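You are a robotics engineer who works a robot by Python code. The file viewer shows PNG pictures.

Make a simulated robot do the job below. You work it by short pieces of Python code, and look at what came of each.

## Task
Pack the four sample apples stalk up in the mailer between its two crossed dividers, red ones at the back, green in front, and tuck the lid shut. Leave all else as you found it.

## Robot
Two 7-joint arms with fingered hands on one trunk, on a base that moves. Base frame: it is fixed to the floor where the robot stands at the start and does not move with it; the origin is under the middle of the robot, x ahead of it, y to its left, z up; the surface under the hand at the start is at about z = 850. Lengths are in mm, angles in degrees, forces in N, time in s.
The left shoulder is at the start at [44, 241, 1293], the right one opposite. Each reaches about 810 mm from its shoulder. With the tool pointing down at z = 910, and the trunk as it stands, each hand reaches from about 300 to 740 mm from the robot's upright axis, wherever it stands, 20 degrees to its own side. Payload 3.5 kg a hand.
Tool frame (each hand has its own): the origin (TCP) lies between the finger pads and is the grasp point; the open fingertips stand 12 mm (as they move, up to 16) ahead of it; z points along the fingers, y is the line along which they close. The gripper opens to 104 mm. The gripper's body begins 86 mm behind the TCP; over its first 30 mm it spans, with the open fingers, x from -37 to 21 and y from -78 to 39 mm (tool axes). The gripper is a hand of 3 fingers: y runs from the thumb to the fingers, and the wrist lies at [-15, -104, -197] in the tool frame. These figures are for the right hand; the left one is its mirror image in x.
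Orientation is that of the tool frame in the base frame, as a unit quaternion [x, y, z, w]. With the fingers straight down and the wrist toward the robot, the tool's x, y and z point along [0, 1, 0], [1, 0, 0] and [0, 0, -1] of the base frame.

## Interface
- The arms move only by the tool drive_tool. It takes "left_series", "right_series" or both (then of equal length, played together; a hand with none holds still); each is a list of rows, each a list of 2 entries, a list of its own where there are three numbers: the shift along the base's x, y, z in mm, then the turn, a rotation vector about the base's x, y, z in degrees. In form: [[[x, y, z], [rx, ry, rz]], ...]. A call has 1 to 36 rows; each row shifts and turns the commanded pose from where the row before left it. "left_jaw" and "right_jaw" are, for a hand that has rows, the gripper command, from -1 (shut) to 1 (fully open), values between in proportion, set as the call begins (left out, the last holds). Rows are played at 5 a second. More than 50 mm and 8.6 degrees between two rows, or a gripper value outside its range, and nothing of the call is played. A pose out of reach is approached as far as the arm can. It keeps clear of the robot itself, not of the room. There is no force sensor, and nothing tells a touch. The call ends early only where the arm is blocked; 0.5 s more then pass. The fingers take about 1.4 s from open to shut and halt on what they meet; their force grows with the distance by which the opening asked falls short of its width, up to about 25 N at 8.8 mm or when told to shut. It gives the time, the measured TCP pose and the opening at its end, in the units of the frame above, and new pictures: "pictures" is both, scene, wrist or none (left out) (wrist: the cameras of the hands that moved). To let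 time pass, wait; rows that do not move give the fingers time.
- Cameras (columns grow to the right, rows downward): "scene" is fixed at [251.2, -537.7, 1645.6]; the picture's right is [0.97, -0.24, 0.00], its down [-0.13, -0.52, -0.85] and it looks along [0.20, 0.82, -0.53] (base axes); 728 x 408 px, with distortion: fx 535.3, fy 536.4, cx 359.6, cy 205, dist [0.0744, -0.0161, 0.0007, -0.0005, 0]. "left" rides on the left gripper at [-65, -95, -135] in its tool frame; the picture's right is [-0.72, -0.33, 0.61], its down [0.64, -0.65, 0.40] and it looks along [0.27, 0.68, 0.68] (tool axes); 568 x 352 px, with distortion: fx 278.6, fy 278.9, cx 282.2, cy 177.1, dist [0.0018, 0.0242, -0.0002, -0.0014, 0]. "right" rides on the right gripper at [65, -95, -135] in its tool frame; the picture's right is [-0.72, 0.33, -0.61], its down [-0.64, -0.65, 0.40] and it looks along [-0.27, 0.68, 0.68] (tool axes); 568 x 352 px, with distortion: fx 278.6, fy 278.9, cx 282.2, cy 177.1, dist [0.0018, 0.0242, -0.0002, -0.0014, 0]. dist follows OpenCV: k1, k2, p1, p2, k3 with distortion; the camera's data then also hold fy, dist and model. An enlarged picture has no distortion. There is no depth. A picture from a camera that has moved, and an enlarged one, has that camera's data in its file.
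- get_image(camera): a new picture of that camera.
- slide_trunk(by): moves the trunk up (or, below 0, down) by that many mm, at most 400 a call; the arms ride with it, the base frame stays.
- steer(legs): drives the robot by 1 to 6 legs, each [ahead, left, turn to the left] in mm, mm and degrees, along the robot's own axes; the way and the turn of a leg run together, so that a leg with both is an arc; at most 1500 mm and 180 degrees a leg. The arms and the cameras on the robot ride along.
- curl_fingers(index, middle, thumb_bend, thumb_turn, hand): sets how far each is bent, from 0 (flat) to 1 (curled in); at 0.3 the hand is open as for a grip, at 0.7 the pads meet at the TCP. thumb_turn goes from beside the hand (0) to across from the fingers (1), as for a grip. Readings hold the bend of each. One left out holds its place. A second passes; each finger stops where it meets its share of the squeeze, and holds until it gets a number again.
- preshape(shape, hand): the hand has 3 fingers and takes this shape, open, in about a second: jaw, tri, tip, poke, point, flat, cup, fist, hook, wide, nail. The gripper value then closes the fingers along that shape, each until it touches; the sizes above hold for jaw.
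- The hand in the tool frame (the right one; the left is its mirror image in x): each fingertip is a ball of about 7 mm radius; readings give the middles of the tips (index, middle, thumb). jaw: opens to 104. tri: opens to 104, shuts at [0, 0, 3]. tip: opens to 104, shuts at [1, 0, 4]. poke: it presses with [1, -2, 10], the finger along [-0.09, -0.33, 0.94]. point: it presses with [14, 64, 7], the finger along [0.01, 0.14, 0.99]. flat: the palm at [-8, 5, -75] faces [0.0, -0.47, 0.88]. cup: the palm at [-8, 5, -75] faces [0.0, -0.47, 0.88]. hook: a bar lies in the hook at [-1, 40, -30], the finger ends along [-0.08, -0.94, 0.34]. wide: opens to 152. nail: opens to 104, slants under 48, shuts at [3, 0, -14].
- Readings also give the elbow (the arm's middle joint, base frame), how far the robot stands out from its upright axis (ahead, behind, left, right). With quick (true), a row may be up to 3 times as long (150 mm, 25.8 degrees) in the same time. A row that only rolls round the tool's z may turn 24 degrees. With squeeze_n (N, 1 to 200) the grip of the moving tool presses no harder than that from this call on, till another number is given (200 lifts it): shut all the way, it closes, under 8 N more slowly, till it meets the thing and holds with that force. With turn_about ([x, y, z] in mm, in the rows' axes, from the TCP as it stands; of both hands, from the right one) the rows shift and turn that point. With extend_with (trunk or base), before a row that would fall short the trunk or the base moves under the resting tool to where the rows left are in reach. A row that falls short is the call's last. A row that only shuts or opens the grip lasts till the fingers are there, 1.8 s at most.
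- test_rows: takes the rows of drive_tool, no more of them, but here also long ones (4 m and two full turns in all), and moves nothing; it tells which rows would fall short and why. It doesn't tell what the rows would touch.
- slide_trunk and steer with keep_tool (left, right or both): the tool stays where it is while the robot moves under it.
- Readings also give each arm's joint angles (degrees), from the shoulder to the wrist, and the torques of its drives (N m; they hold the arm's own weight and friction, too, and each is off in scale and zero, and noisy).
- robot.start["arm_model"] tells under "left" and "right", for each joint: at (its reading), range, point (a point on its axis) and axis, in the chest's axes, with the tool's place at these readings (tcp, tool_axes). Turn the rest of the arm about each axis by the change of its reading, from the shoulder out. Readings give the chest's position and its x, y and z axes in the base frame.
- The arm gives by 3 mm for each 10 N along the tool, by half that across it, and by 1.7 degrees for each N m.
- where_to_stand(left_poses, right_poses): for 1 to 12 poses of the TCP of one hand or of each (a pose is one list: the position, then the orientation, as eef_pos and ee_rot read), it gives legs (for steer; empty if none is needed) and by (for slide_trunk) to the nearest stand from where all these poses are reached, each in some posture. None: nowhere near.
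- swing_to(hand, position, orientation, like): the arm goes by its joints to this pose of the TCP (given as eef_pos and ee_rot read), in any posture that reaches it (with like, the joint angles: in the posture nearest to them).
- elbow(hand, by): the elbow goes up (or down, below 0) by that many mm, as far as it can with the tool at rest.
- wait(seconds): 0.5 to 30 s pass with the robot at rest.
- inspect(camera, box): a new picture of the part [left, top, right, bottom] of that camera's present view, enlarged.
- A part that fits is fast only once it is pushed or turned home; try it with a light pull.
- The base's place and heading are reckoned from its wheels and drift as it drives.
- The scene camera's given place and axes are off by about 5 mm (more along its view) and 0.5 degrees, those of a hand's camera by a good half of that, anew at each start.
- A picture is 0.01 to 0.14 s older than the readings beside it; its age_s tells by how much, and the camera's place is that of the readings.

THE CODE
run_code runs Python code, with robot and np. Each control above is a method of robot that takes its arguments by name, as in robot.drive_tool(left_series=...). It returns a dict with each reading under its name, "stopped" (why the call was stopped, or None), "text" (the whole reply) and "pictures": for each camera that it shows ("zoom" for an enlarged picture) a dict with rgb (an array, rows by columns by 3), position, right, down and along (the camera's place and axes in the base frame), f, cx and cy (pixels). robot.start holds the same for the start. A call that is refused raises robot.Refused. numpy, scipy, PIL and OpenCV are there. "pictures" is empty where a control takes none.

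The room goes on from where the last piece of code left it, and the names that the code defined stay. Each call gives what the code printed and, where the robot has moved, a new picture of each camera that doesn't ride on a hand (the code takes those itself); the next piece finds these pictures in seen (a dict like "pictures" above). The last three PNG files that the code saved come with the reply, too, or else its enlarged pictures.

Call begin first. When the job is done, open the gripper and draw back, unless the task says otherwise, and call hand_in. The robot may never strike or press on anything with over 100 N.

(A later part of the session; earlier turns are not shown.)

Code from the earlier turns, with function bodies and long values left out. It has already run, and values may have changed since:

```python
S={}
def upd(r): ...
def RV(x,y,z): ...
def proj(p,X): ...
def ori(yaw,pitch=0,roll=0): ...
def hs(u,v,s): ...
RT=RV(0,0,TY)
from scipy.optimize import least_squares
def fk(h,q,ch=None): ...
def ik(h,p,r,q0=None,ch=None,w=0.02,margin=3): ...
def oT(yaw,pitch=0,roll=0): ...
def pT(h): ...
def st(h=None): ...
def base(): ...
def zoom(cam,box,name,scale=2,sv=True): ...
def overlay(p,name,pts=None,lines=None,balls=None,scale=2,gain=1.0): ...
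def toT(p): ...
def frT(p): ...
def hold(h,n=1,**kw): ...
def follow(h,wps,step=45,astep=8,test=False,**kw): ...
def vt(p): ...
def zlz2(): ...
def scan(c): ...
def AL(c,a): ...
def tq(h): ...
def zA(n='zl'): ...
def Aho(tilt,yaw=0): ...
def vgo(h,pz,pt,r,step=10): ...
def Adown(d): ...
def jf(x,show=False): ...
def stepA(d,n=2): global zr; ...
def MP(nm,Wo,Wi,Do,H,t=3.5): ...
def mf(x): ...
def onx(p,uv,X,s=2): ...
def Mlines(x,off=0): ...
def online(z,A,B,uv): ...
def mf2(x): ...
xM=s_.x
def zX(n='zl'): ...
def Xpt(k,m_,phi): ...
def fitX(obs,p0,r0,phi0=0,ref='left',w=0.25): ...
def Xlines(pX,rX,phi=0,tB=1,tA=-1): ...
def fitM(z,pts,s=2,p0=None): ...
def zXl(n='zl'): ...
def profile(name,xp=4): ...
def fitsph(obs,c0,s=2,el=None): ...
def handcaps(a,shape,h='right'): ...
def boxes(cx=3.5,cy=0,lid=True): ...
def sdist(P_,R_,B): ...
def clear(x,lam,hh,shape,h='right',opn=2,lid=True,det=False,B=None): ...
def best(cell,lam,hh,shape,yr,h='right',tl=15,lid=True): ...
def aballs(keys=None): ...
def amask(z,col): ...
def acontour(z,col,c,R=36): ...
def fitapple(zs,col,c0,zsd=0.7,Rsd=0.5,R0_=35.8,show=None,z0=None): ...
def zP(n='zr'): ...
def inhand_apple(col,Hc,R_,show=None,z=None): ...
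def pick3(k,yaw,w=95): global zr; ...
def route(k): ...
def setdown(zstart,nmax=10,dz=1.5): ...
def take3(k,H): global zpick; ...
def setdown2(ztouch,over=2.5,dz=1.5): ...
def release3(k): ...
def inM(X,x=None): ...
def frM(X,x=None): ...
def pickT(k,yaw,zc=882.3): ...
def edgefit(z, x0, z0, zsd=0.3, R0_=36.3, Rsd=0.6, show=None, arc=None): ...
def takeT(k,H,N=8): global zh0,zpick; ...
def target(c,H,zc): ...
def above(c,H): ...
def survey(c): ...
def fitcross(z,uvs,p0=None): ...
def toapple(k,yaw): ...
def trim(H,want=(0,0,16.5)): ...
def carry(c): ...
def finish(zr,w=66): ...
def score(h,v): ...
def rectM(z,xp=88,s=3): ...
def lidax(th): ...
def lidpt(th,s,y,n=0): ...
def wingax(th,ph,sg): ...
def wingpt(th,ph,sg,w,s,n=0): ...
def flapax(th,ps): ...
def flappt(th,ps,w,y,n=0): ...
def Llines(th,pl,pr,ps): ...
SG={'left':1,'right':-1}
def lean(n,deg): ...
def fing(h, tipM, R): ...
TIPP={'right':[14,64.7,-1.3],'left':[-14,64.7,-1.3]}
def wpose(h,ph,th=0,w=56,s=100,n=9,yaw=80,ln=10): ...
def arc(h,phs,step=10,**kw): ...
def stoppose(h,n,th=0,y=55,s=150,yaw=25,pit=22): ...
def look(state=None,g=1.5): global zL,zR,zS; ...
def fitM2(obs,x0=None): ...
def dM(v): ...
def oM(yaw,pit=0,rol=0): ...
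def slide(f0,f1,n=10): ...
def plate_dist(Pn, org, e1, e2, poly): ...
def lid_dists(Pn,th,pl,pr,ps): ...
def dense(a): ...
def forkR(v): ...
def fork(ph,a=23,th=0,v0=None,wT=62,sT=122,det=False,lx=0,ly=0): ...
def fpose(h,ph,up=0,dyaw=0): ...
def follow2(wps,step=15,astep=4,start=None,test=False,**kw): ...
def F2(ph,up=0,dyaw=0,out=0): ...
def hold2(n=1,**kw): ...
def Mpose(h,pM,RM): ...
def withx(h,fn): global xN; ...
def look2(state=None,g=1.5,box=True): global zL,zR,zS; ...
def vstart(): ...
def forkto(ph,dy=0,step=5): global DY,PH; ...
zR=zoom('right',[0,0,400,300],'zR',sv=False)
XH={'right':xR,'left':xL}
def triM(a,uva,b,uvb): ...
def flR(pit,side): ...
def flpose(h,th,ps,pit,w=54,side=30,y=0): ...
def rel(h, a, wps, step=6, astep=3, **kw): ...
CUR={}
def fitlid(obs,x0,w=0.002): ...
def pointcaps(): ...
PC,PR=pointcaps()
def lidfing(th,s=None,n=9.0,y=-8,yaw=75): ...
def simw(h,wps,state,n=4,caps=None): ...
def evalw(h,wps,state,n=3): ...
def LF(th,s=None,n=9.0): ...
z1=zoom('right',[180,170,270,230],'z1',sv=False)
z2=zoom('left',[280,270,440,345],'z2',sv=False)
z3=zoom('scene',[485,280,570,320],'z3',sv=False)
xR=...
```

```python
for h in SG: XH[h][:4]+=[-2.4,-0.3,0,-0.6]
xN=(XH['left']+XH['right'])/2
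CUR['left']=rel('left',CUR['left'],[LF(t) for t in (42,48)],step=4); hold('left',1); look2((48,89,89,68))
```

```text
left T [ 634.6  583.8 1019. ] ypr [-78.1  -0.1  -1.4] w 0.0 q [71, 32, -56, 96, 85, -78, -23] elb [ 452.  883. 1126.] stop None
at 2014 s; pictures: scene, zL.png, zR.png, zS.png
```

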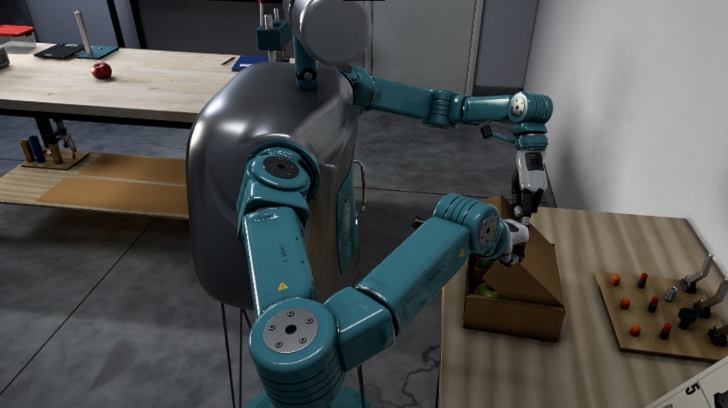

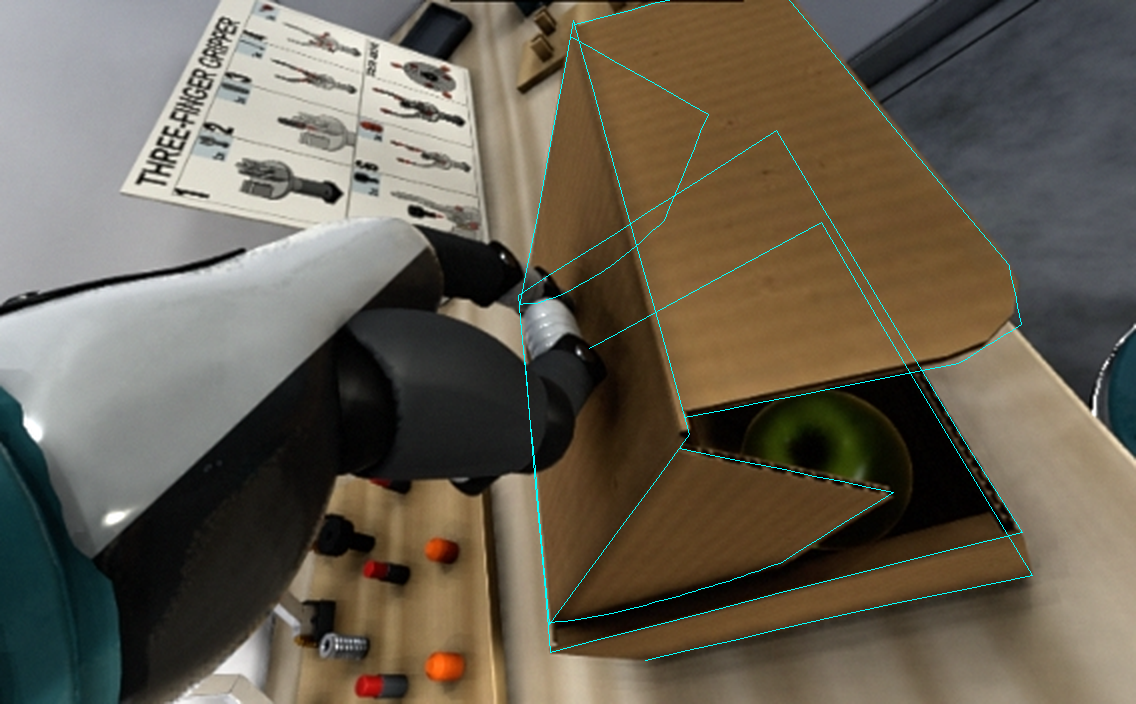

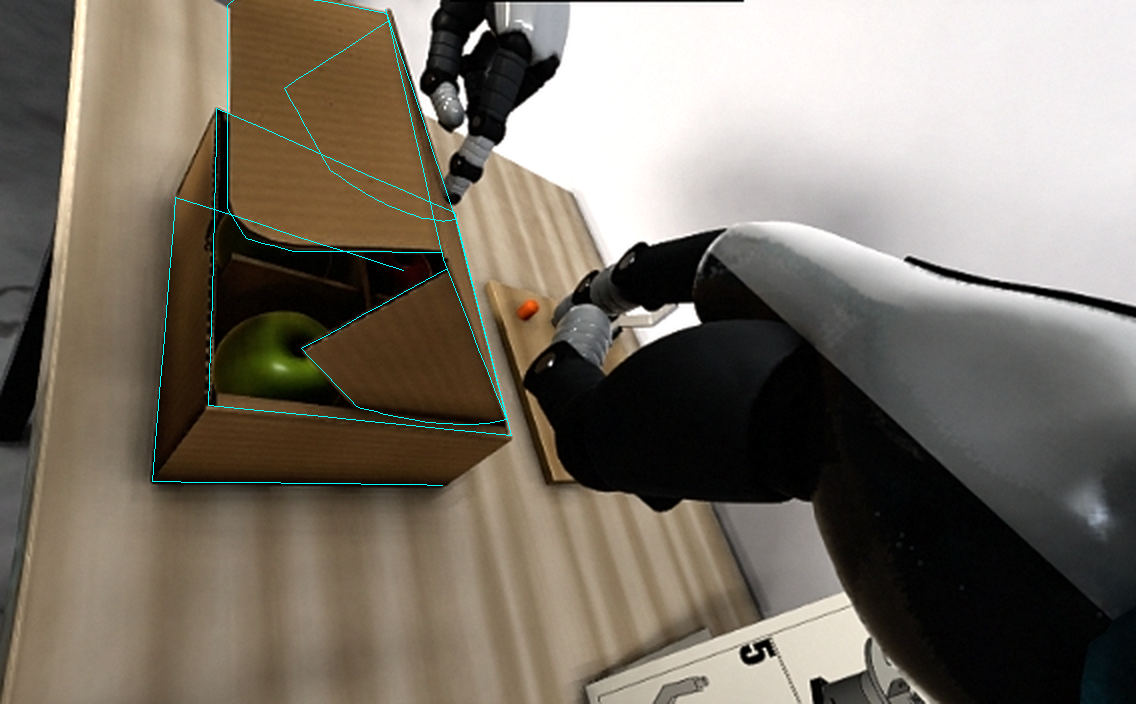

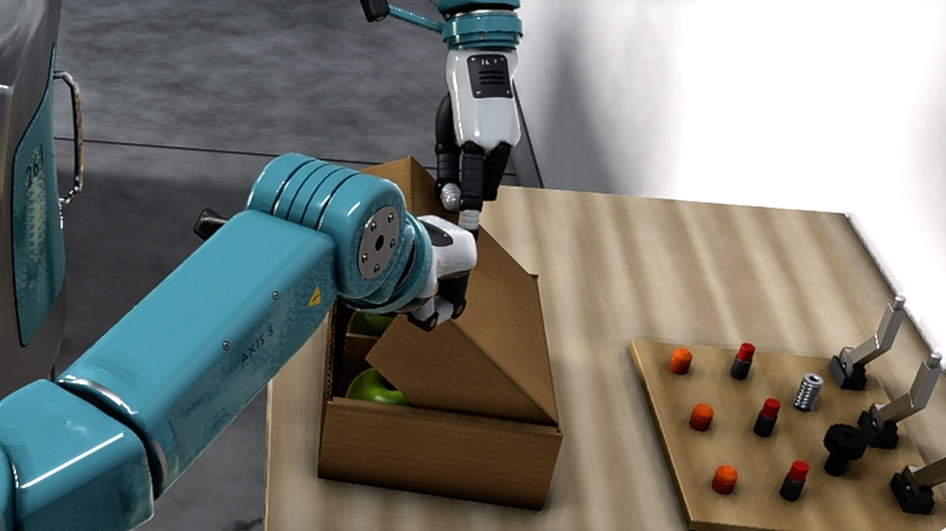

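```python
t0=tq('left')
for t in (51,54,57,59):
    CUR['left']=rel('left',CUR['left'],[LF(t)],step=4); hold('left',1); d=tq('left')-t0; print(t,d.round(2),(pT('left')-CUR['left'][0]).round(1))
    if d[0]<-4: break
look2((59,89,89,68))
```

```text
left T [ 634.9  582.3 1009.1] ypr [-78.3   0.3  -0.3] w 95.9 q [70, 32, -56, 96, 84, -76, -24] elb [ 450.  887. 1121.] stop None
51 [-0.03 -0.71  0.1   0.23  0.14  0.18 -0.04] [ 0.7 -0.8 -0.7]
left T [ 635.4  581.8 1003.7] ypr [-78.1   0.3   1.3] w 95.9 q [69, 32, -56, 98, 82, -75, -24] elb [ 445.  887. 1116.] stop None
54 [-0.32 -0.97 -0.08  0.33  0.1   0.15  0.01] [ 0.5 -1.2  1.1]
left T [637.6 582.2 994.3] ypr [-78.1   0.6   2.4] w 0.1 q [68, 33, -57, 98, 81, -73, -24] elb [ 446.  888. 1113.] stop None
57 [ 0.42 -0.37  0.3   0.38 -0.02  0.16  0.04] [ 1.7 -0.7 -1.3]
left T [638.  581.9 991.9] ypr [-78.1   0.9   2.9] w 0.0 q [67, 33, -57, 99, 80, -73, -24] elb [ 445.  889. 1109.] stop None
59 [-0.99  0.39 -0.19 -0.04 -0.08  0.08 -0.03] [ 0.7 -1.1  1. ]
at 2020 s; pictures: scene, zL.png, zR.png, zS.png
```

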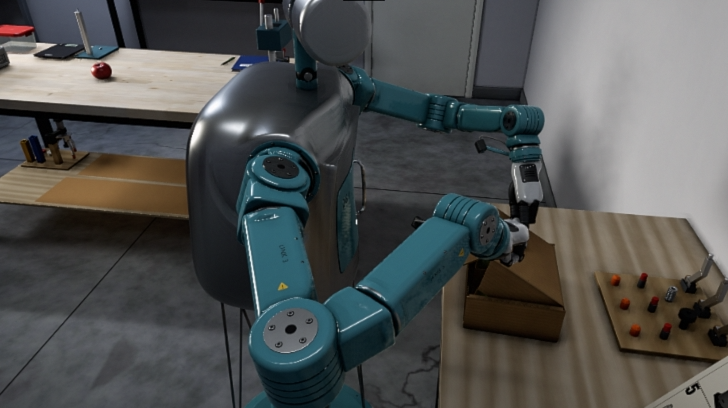

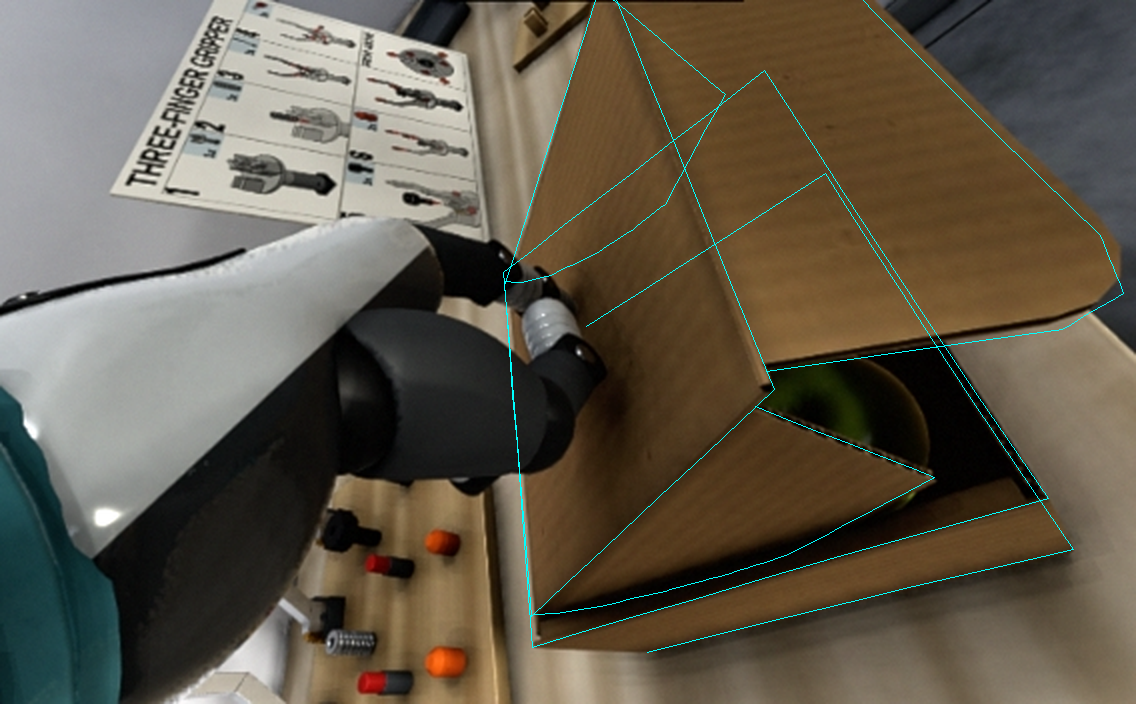

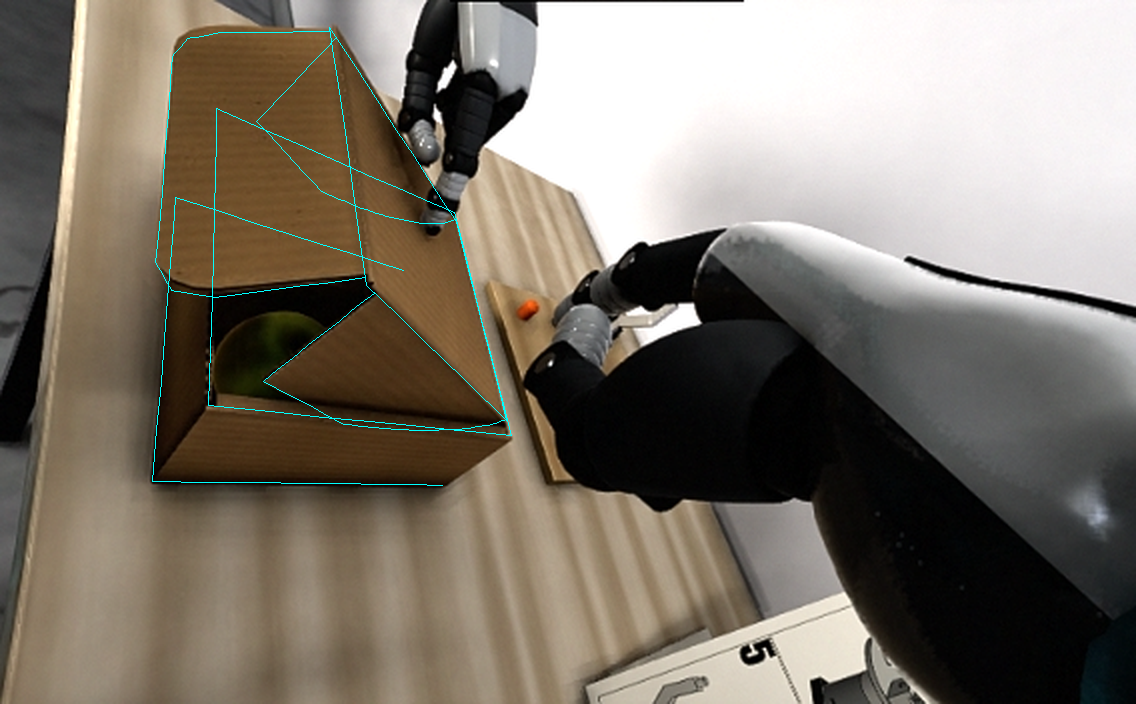

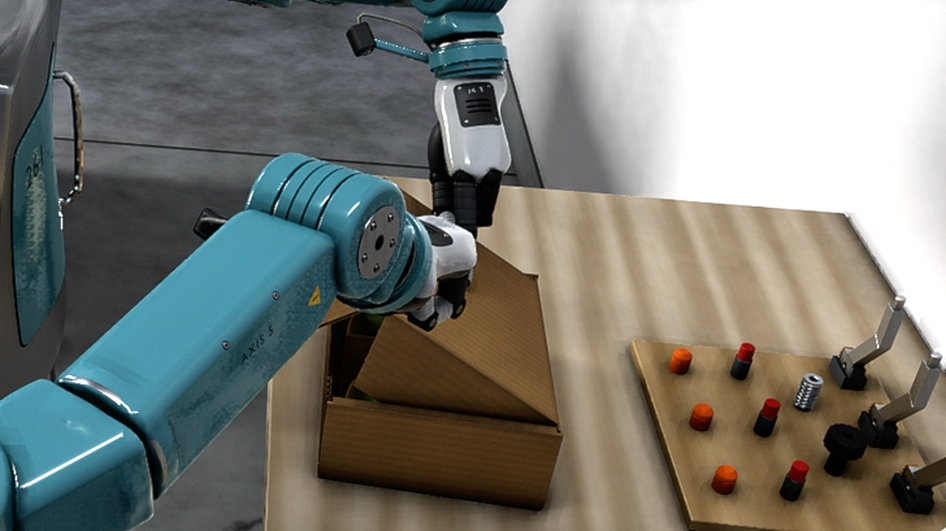

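```python
xl=fitlid([(zR,dict(TL=(332,27),TR=(371,283),Rtip=(265,381),FR=(170,285),FL=(187,33)))],[59,89,89,68],w=0.02)
def flfing(th,ps,w=58,n=9,y=0,yaw=50,pit=30):
    R=ori(yaw,pit); tip=flappt(th,ps,w,y,n); return tip-R.apply(TIPP['right']),R
for yaw,pit in ((50,30),(65,25),(40,20)):
    q=np.array(S['right_joint angles'])
    for th,ps,w,n in [(59,67,60,40),(59,67,60,9),(59,85,58,9),(59,107,55,9),(68,104,52,9)]:
        pM,R=flfing(th,ps,w,n,0,yaw,pit); W_=pM+R.apply(PC); D=lid_dists(W_[2:],th,89,89,ps); p,r=Mpose('right',pM,R); q,e=ik('right',frT(p),r,q); pts=toT(fk('right',q)[2])
        print(yaw,ps,p.round(),q.round(),round(e,1),'elb',pts[3].round(),'wr',pts[5].round(),'cam',frM(W_[-1]).round(),round(min(float((d-PR[2:]).min()) for d in D.values()),1),'box',round(float(sdist(W_,PR,boxes(lid=False)).min())))
```

```text
lid th,phL,phR,psi [58.5 89.  88.4 66.3] rms 0.5
50 67 [465. 466. 991.] [ 51.  53. -83. 141.  -3. -41.  62.] 52.9 elb [ 352.   41. 1085.] wr [ 394.  317. 1075.] cam [ 314.  401. 1060.] 36.9 box 91
50 67 [484. 465. 966.] [ 62.  53. -97. 141. -13. -44.  74.] 25.9 elb [ 370.   40. 1108.] wr [ 387.  316. 1066.] cam [ 332.  400. 1035.] 5.9 box 60
50 85 [496. 464. 952.] [  66.   53. -102.  141.  -15.  -46.   78.] 9.2 elb [ 377.   41. 1117.] wr [ 386.  316. 1064.] cam [ 345.  400. 1021.] 5.2 box 44
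50 107 [515. 463. 942.] [  66.   53. -101.  139.  -14.  -45.   78.] 0.0 elb [ 379.   41. 1119.] wr [ 397.  315. 1061.] cam [ 364.  398. 1012.] 3.8 box 33
50 104 [509. 463. 919.] [  62.   52. -102.  136.  -20.  -44.   80.] 0.0 elb [ 372.   44. 1104.] wr [ 391.  315. 1038.] cam [358. 399. 988.] 3.3 box 9
65 67 [478. 458. 996.] [ 51.  57. -67. 141.  42. -38.  24.] 18.9 elb [ 344.   26. 1101.] wr [ 429.  292. 1123.] cam [ 352.  363. 1078.] 34.8 box 91
65 67 [496. 457. 971.] [ 47.  57. -68. 140.  37. -37.  25.] 0.0 elb [ 337.   28. 1091.] wr [ 426.  293. 1105.] cam [ 370.  362. 1052.] 3.8 box 60
65 85 [509. 456. 957.] [ 47.  56. -68. 136.  38. -34.  22.] 0.0 elb [ 338.   31. 1088.] wr [ 438.  292. 1092.] cam [ 383.  361. 1039.] -0.3 box 44
65 107 [528. 455. 947.] [ 51.  55. -72. 131.  40. -31.  20.] 0.0 elb [ 348.   33. 1093.] wr [ 458.  291. 1082.] cam [ 402.  360. 1029.] -5.3 box 33
65 104 [522. 455. 924.] [ 47.  54. -72. 130.  36. -28.  20.] 0.0 elb [ 340.   35. 1081.] wr [ 451.  291. 1059.] cam [ 396.  360. 1006.] -6.6 box 9
40 67 [ 453.  468. 1001.] [ 54.  31. -74. 141.  16. -82.  56.] 72.6 elb [ 411.  132. 1048.] wr [ 395.  397. 1138.] cam [ 304.  439. 1095.] 37.2 box 91
40 67 [471. 467. 976.] [ 56.  38. -82. 141.   9. -73.  62.] 49.6 elb [ 401.  101. 1064.] wr [ 391.  377. 1107.] cam [ 323.  438. 1070.] 6.2 box 60
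40 85 [484. 467. 962.] [ 60.  41. -88. 141.   5. -69.  67.] 34.1 elb [ 404.   88. 1081.] wr [ 390.  368. 1097.] cam [ 335.  438. 1056.] 5.4 box 44
40 107 [503. 466. 953.] [ 63.  43. -91. 141.   5. -67.  70.] 15.4 elb [ 404.   79. 1094.] wr [ 393.  359. 1095.] cam [ 354.  437. 1047.] 3.6 box 33
40 104 [497. 466. 929.] [ 60.  44. -95. 141.  -2. -67.  72.] 6.7 elb [ 396.   77. 1085.] wr [ 379.  356. 1075.] cam [ 348.  437. 1023.] 3.1 box 9
at 2020 s; pictures: none, as the robot has not moved
```

```python
pl0=pT('left'); r=upd(robot.steer(legs=[[-90,0,0]],keep_tool='left')); print(r['stopped']); base(); hold('left',1); st(); print(pT('left')-pl0); look2((58.5,89,89,66.5))
```

```text
None
base T [ 53.78 498.72] 0.009688277111465027 out [626.0, 240.0, 407.0, 591.0] chest z 1226.6
left T [637.5 582.8 989.4] ypr [-78.    0.7   3.1] w 0.0 q [75, 22, -57, 69, 84, -73, -42] elb [ 390.  835. 1134.] stop None
right T [ 481.6  313.2 1075.6] ypr [50.  11.7 -0.5] w 96.1 q [80, 74, -67, 131, 85, -50, 9] elb [ 227.  -16. 1206.] stop None
[-0.39  1.03 -2.5 ]
at 2023 s; pictures: scene, zL.png, zR.png, zS.png
```

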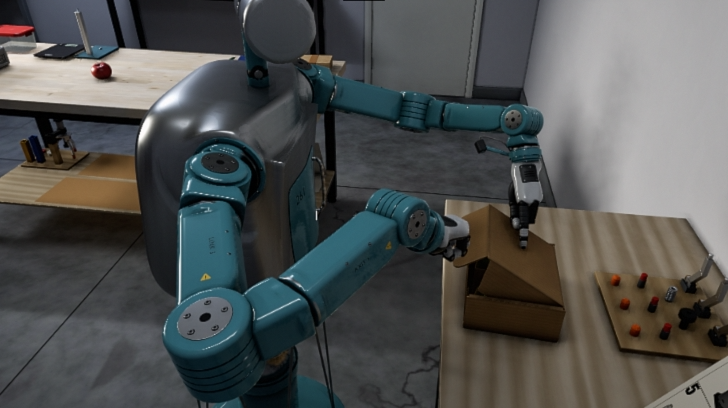

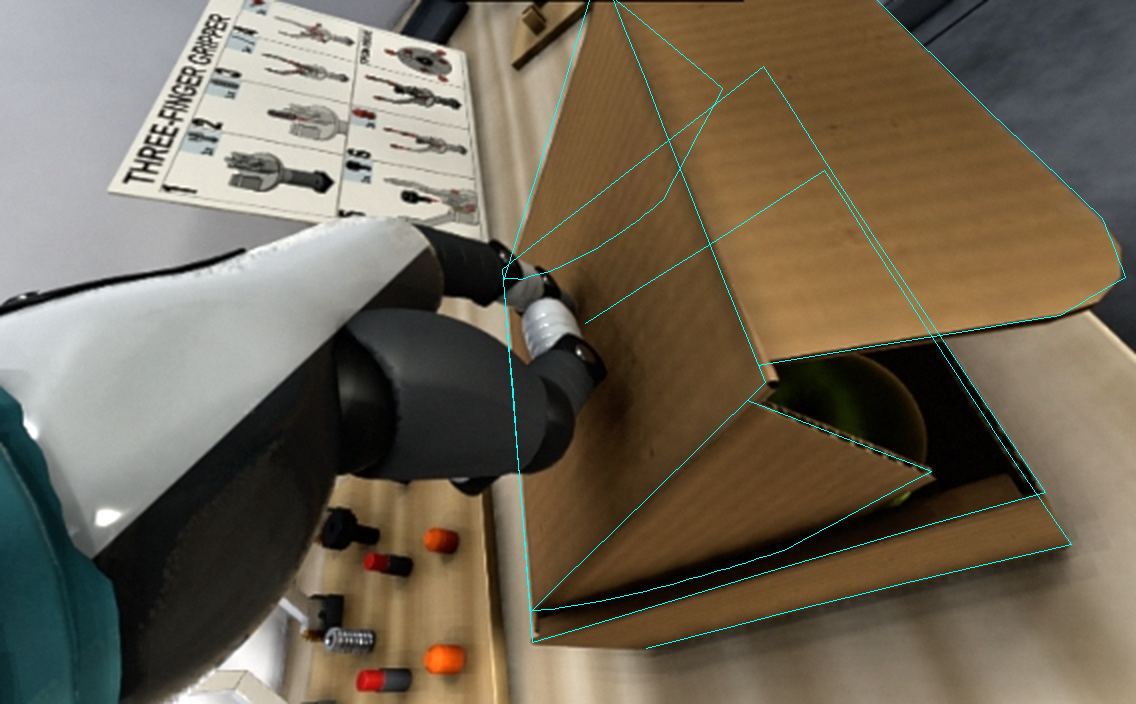

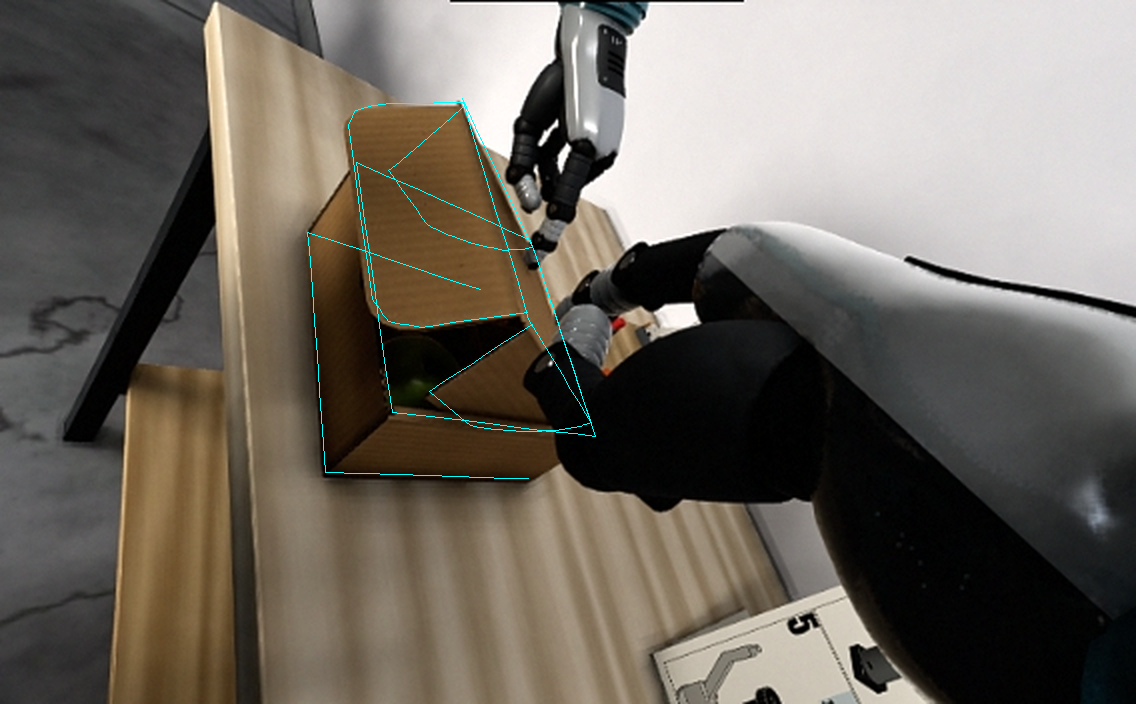

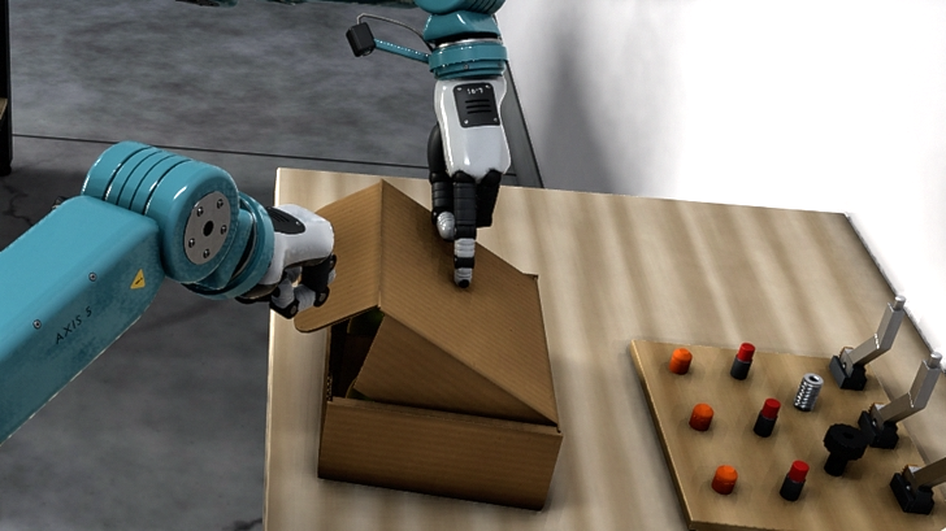

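```python
SH={h:toT(fk(h,np.array(S[h+'_joint angles']))[2])[1] for h in SG}
XH['right']=fitM2([(zR,dict(flob=(307,233),frot=(390,416),frob=(323,477),brob=(528,483)))],XH['right'])
xl=fitlid([(zR,dict(TL=(462,103),TR=(528,316),Rtip=(428,394),FR=(385,322),FL=(352,110)))],[59,89,89,67],w=0.02)
for yaw,pit in ((50,30),(45,35),(55,30)):
    q=np.array(S['right_joint angles'])
    for th,ps,w,n in [(59,67,60,35),(59,67,60,9),(59,85,58,9),(59,107,55,9),(68,104,52,9)]:
        pM,R=flfing(th,ps,w,n,0,yaw,pit); W_=pM+R.apply(PC); D=lid_dists(W_[2:],th,89,89,ps); p,r=Mpose('right',pM,R); q,e=ik('right',frT(p),r,q); pts=toT(fk('right',q)[2])
        print(yaw,ps,p.round(),q.round(),round(e,1),'elb',pts[3].round(),'wr',pts[5].round(),'cam',frM(W_[-1]).round(),round(min(float((d-PR[2:]).min()) for d in D.values()),1),'box',round(float(sdist(W_,PR,boxes(lid=False)).min())))
```

```text
mailer [623.7 505.9 854.8  -3.4] rms 0.39 shift from home [ 6.5 -1.9  1.2 -3.1]
lid th,phL,phR,psi [58.4 89.  89.4 64.7] rms 0.95
50 67 [467. 464. 986.] [ 39.  47. -57. 137.  20. -47.  37.] 0.0 elb [ 251.   60. 1045.] wr [ 349.  315. 1105.] cam [ 317.  401. 1056.] 31.9 box 86
50 67 [482. 463. 965.] [ 38.  46. -57. 132.  20. -42.  35.] 0.0 elb [ 248.   63. 1040.] wr [ 364.  314. 1084.] cam [ 332.  400. 1035.] 5.9 box 60
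50 85 [495. 462. 951.] [ 38.  45. -58. 128.  20. -39.  33.] 0.0 elb [ 249.   67. 1037.] wr [ 377.  314. 1070.] cam [ 345.  400. 1021.] 5.2 box 44
50 107 [514. 461. 942.] [ 39.  44. -58. 123.  23. -36.  31.] 0.0 elb [ 256.   71. 1037.] wr [ 396.  312. 1060.] cam [ 364.  398. 1012.] 3.8 box 33
50 104 [508. 461. 918.] [ 36.  44. -58. 121.  19. -33.  31.] 0.0 elb [ 245.   74. 1027.] wr [ 390.  313. 1037.] cam [358. 399. 988.] 3.3 box 9
45 67 [465. 468. 981.] [ 27.  42. -51. 138.   7. -47.  38.] 0.0 elb [ 218.   78. 1007.] wr [ 327.  324. 1083.] cam [ 306.  415. 1038.] 31.9 box 86
45 67 [480. 467. 960.] [ 27.  42. -51. 133.   7. -42.  37.] 0.0 elb [ 216.   80. 1005.] wr [ 343.  323. 1062.] cam [ 321.  415. 1017.] 5.9 box 60
45 85 [493. 467. 947.] [ 27.  41. -52. 129.   7. -39.  36.] 0.0 elb [ 218.   83. 1003.] wr [ 355.  323. 1048.] cam [ 334.  414. 1003.] 5.5 box 44
45 107 [512. 466. 937.] [ 29.  40. -52. 124.   9. -35.  35.] 0.0 elb [ 226.   87. 1005.] wr [ 374.  322. 1039.] cam [353. 413. 994.] 4.2 box 30
45 104 [506. 466. 914.] [ 26.  40. -53. 122.   5. -32.  36.] 0.0 elb [214.  89. 997.] wr [ 368.  322. 1015.] cam [347. 413. 970.] 3.8 box 9
55 67 [471. 461. 986.] [ 42.  49. -58. 134.  30. -40.  30.] 0.0 elb [ 255.   51. 1060.] wr [ 367.  303. 1105.] cam [ 328.  386. 1056.] 31.7 box 86
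55 67 [487. 461. 965.] [ 41.  48. -58. 129.  30. -36.  27.] 0.0 elb [ 254.   55. 1053.] wr [ 382.  302. 1084.] cam [ 343.  385. 1035.] 5.7 box 60
55 85 [499. 460. 951.] [ 41.  47. -59. 125.  31. -33.  24.] 0.0 elb [ 255.   59. 1050.] wr [ 394.  302. 1070.] cam [ 356.  385. 1021.] 5.0 box 44
55 107 [518. 459. 942.] [ 43.  46. -61. 120.  34. -30.  21.] 0.0 elb [ 264.   64. 1051.] wr [ 414.  300. 1060.] cam [ 375.  383. 1012.] 3.0 box 30
55 104 [512. 459. 918.] [ 40.  46. -61. 118.  31. -28.  21.] 0.0 elb [ 255.   66. 1041.] wr [ 407.  301. 1037.] cam [369. 384. 988.] 2.3 box 9
at 2023 s; pictures: none, as the robot has not moved
```

```python
def FF(th,ps,w=58,n=9): return Mpose('right',*flfing(th,ps,w,n))
wp=[([462,400,1030],oT(47,22)),FF(58.5,66,60,40),FF(58.5,66,60,16)]
print(evalw('right',wp,(58.5,89,89,66),n=4).T)
follow('right',wp,step=15,astep=4); CUR['right']=wp[-1]; hold('right',2); look2((58.5,89,89,66))
```

```text
[[279. 265. 255. 247. 248. 251. 256. 263. 268. 273. 278. 283.]
 [ 70.  61.  57.  53.  48.  42.  37.  31.  25.  19.  13.   7.]]
right T [478.  463.3 972.7] ypr [47.1 29.8  0.2] w 96.1 q [51, 50, -71, 133, 14, -41, 49] elb [ 275.   50. 1082.] stop None
at 2027 s; pictures: scene, zL.png, zR.png, zS.png
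```

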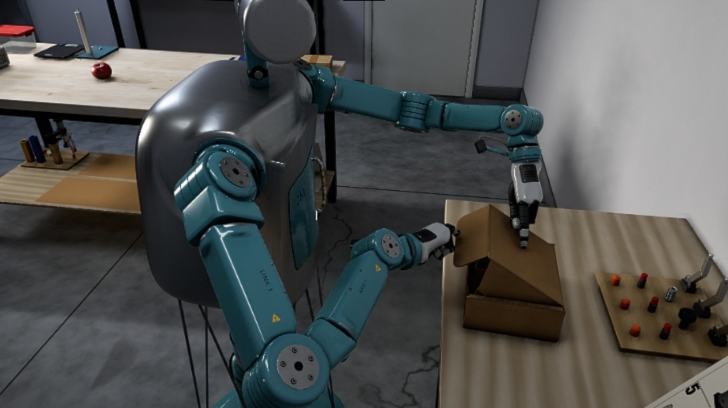

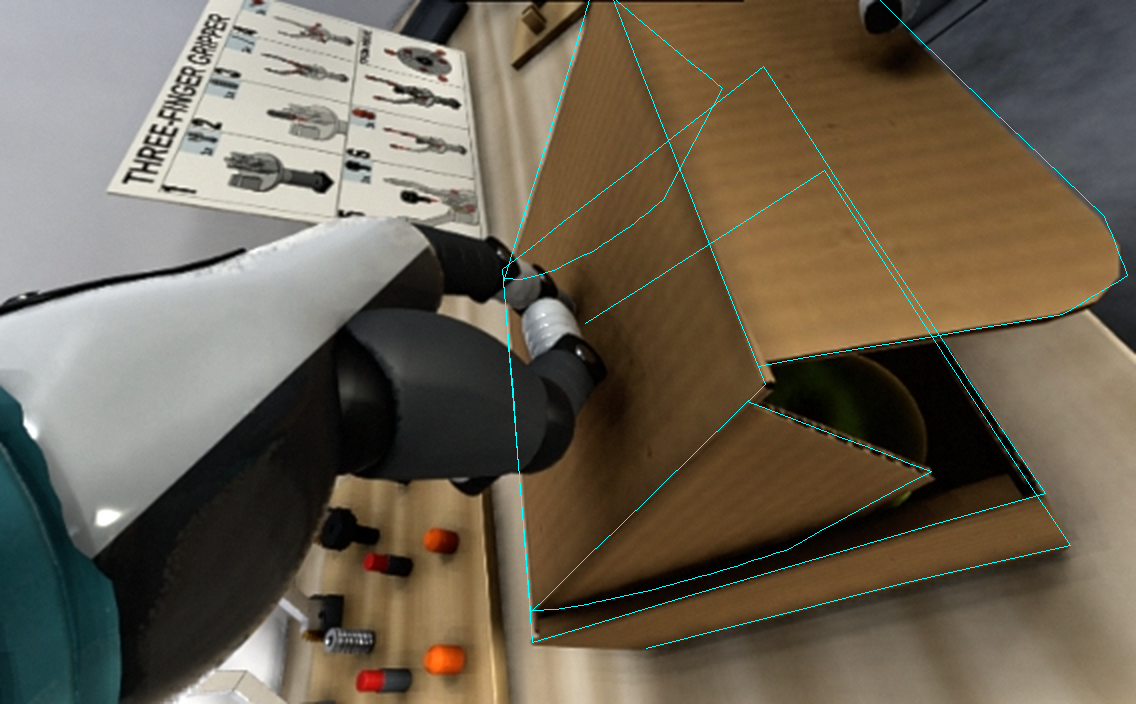

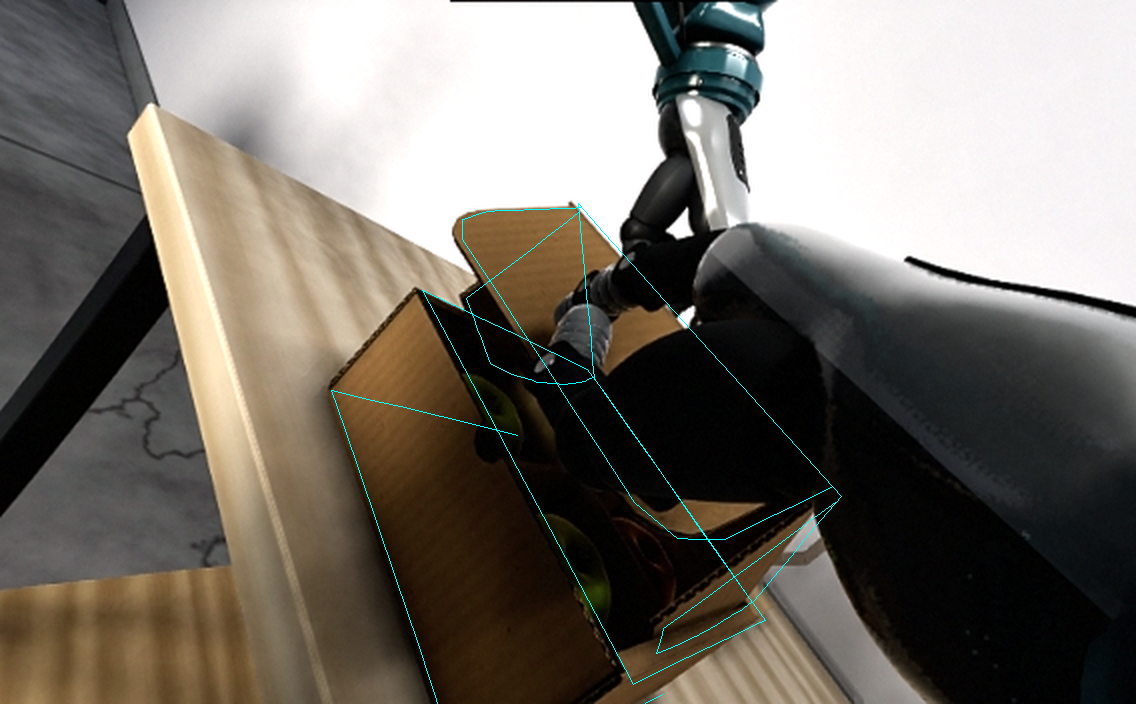

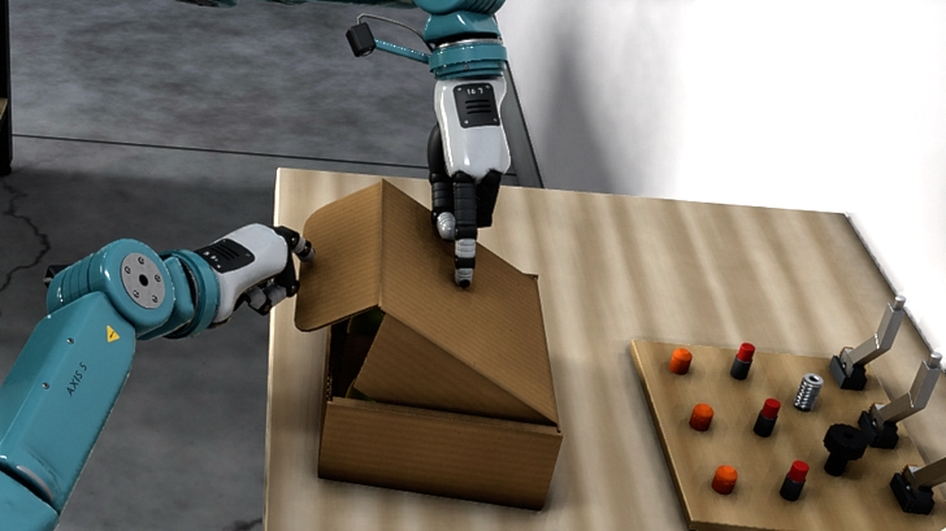

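```python
def fitM3(z,d,x0):
    def f(x): return np.r_[np.concatenate([proj(z,x[:3]+RV(0,0,x[3]).apply(MP(k,*xM[4:8])))[0]-hs(*uv,2) for k,uv in d.items()]),0.3*(x[:3]-x0[:3]),2*(x[3]-x0[3])]
    s=least_squares(f,x0[:4]); x=x0.copy(); x[:4]=s.x; print('mailer',s.x.round(1),'rms',np.std(s.fun).round(2),'change',(s.x-x0[:4]).round(1)); return x
XH['right']=fitM3(zR,dict(flot=(417,287),flob=(331,389),frot=(621,678)),XH['right'])
CUR['right']=(vt(zR)[0],RT*vt(zR)[1])
CUR['right']=rel('right',CUR['right'],[FF(58.5,66,61,12),FF(58.5,78,60),FF(58.5,90,58.5)],step=4); hold('right',1)
def look3(state,g=1.5):
    global zS2
    look2(state,g); zS2=zoom('scene',[440,215,580,345],'zS2',sv=False); overlay(zS2,'zS',gain=g,scale=1.6)
look3((58.5,89,89,90))
```

```text
mailer [623.  508.6 853.1  -3.8] rms 0.69 change [-0.7  2.7 -1.7 -0.4]
right T [496.4 465.5 949.7] ypr [47.1 30.5 -0.4] w 96.1 q [49, 48, -71, 127, 12, -36, 48] elb [ 272.   55. 1068.] stop None
at 2030 s; pictures: scene, zL.png, zR.png, zS.png
```

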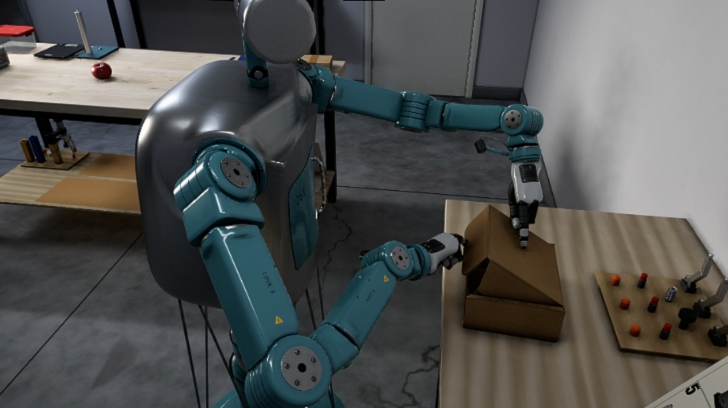

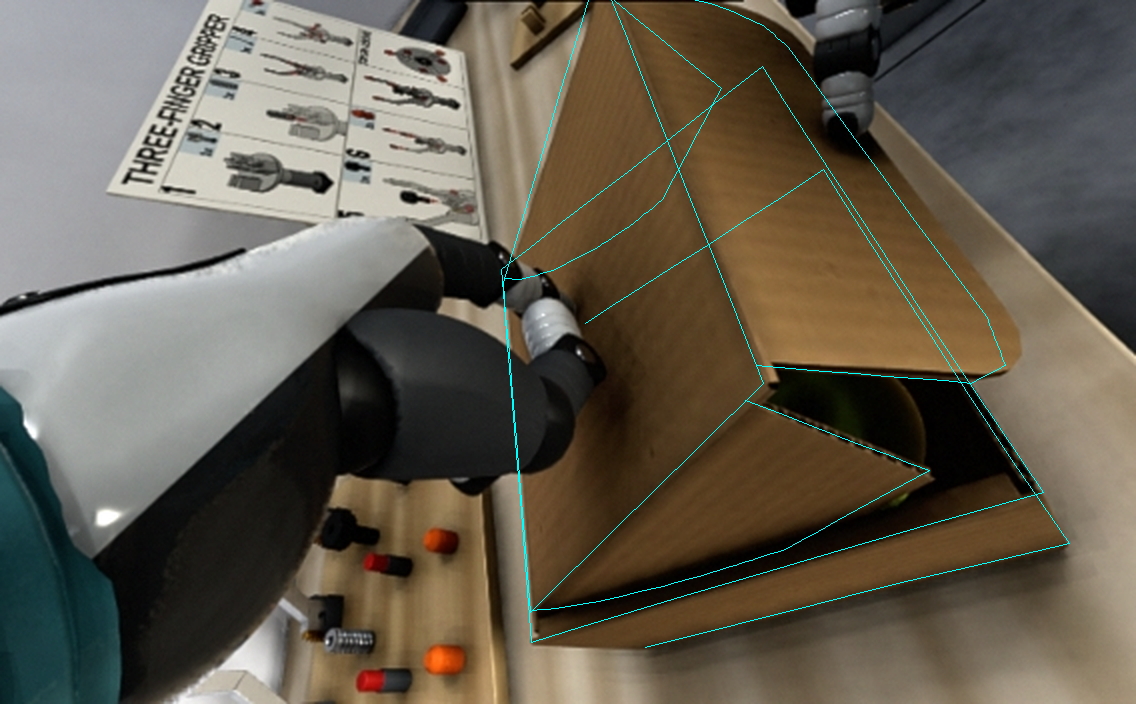

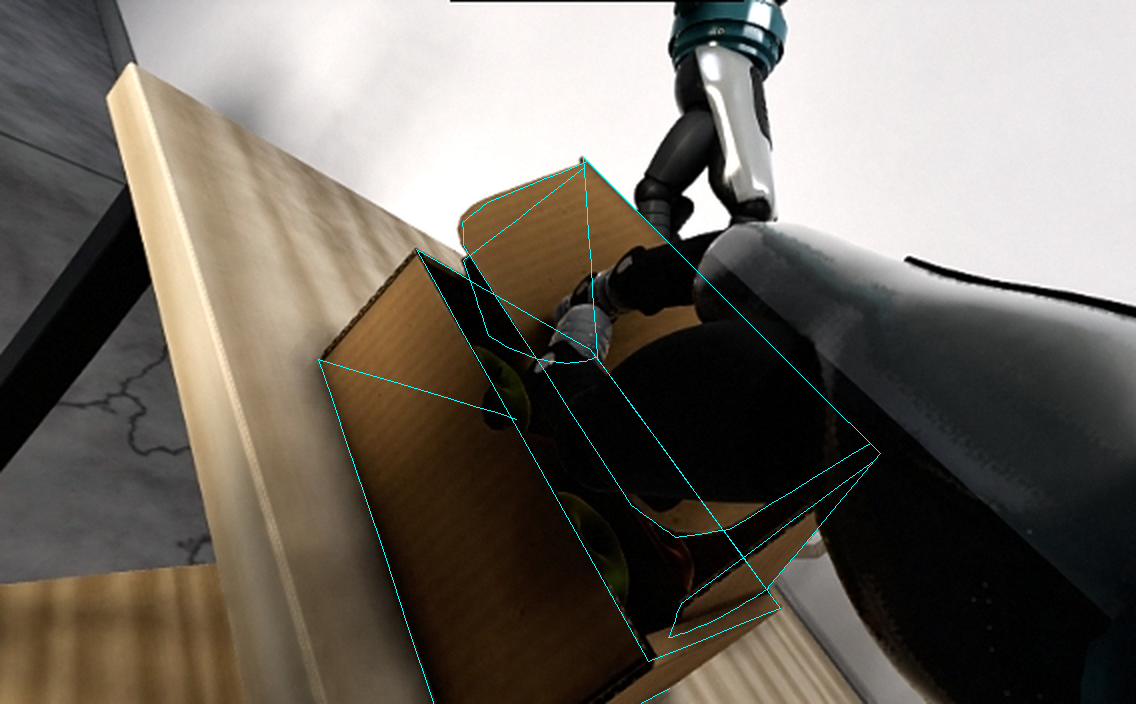

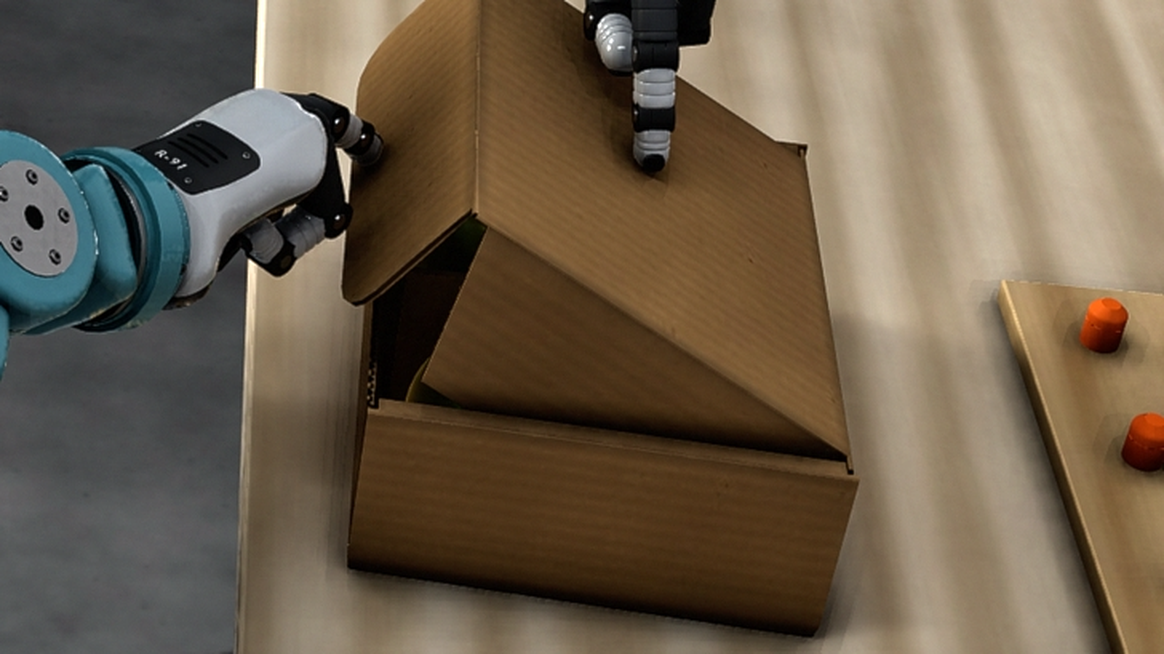

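```python
CUR['right']=rel('right',CUR['right'],[FF(58.5,100,57),FF(58.5,109,55.5)],step=3); hold('right',1); look3((58.5,89,89,107))
```

```text
right T [514.3 465.9 943.7] ypr [47.3 30.4 -0.3] w 96.0 q [51, 47, -72, 123, 14, -33, 46] elb [ 280.   58. 1067.] stop None
at 2032 s; pictures: scene, zL.png, zR.png, zS.png
```

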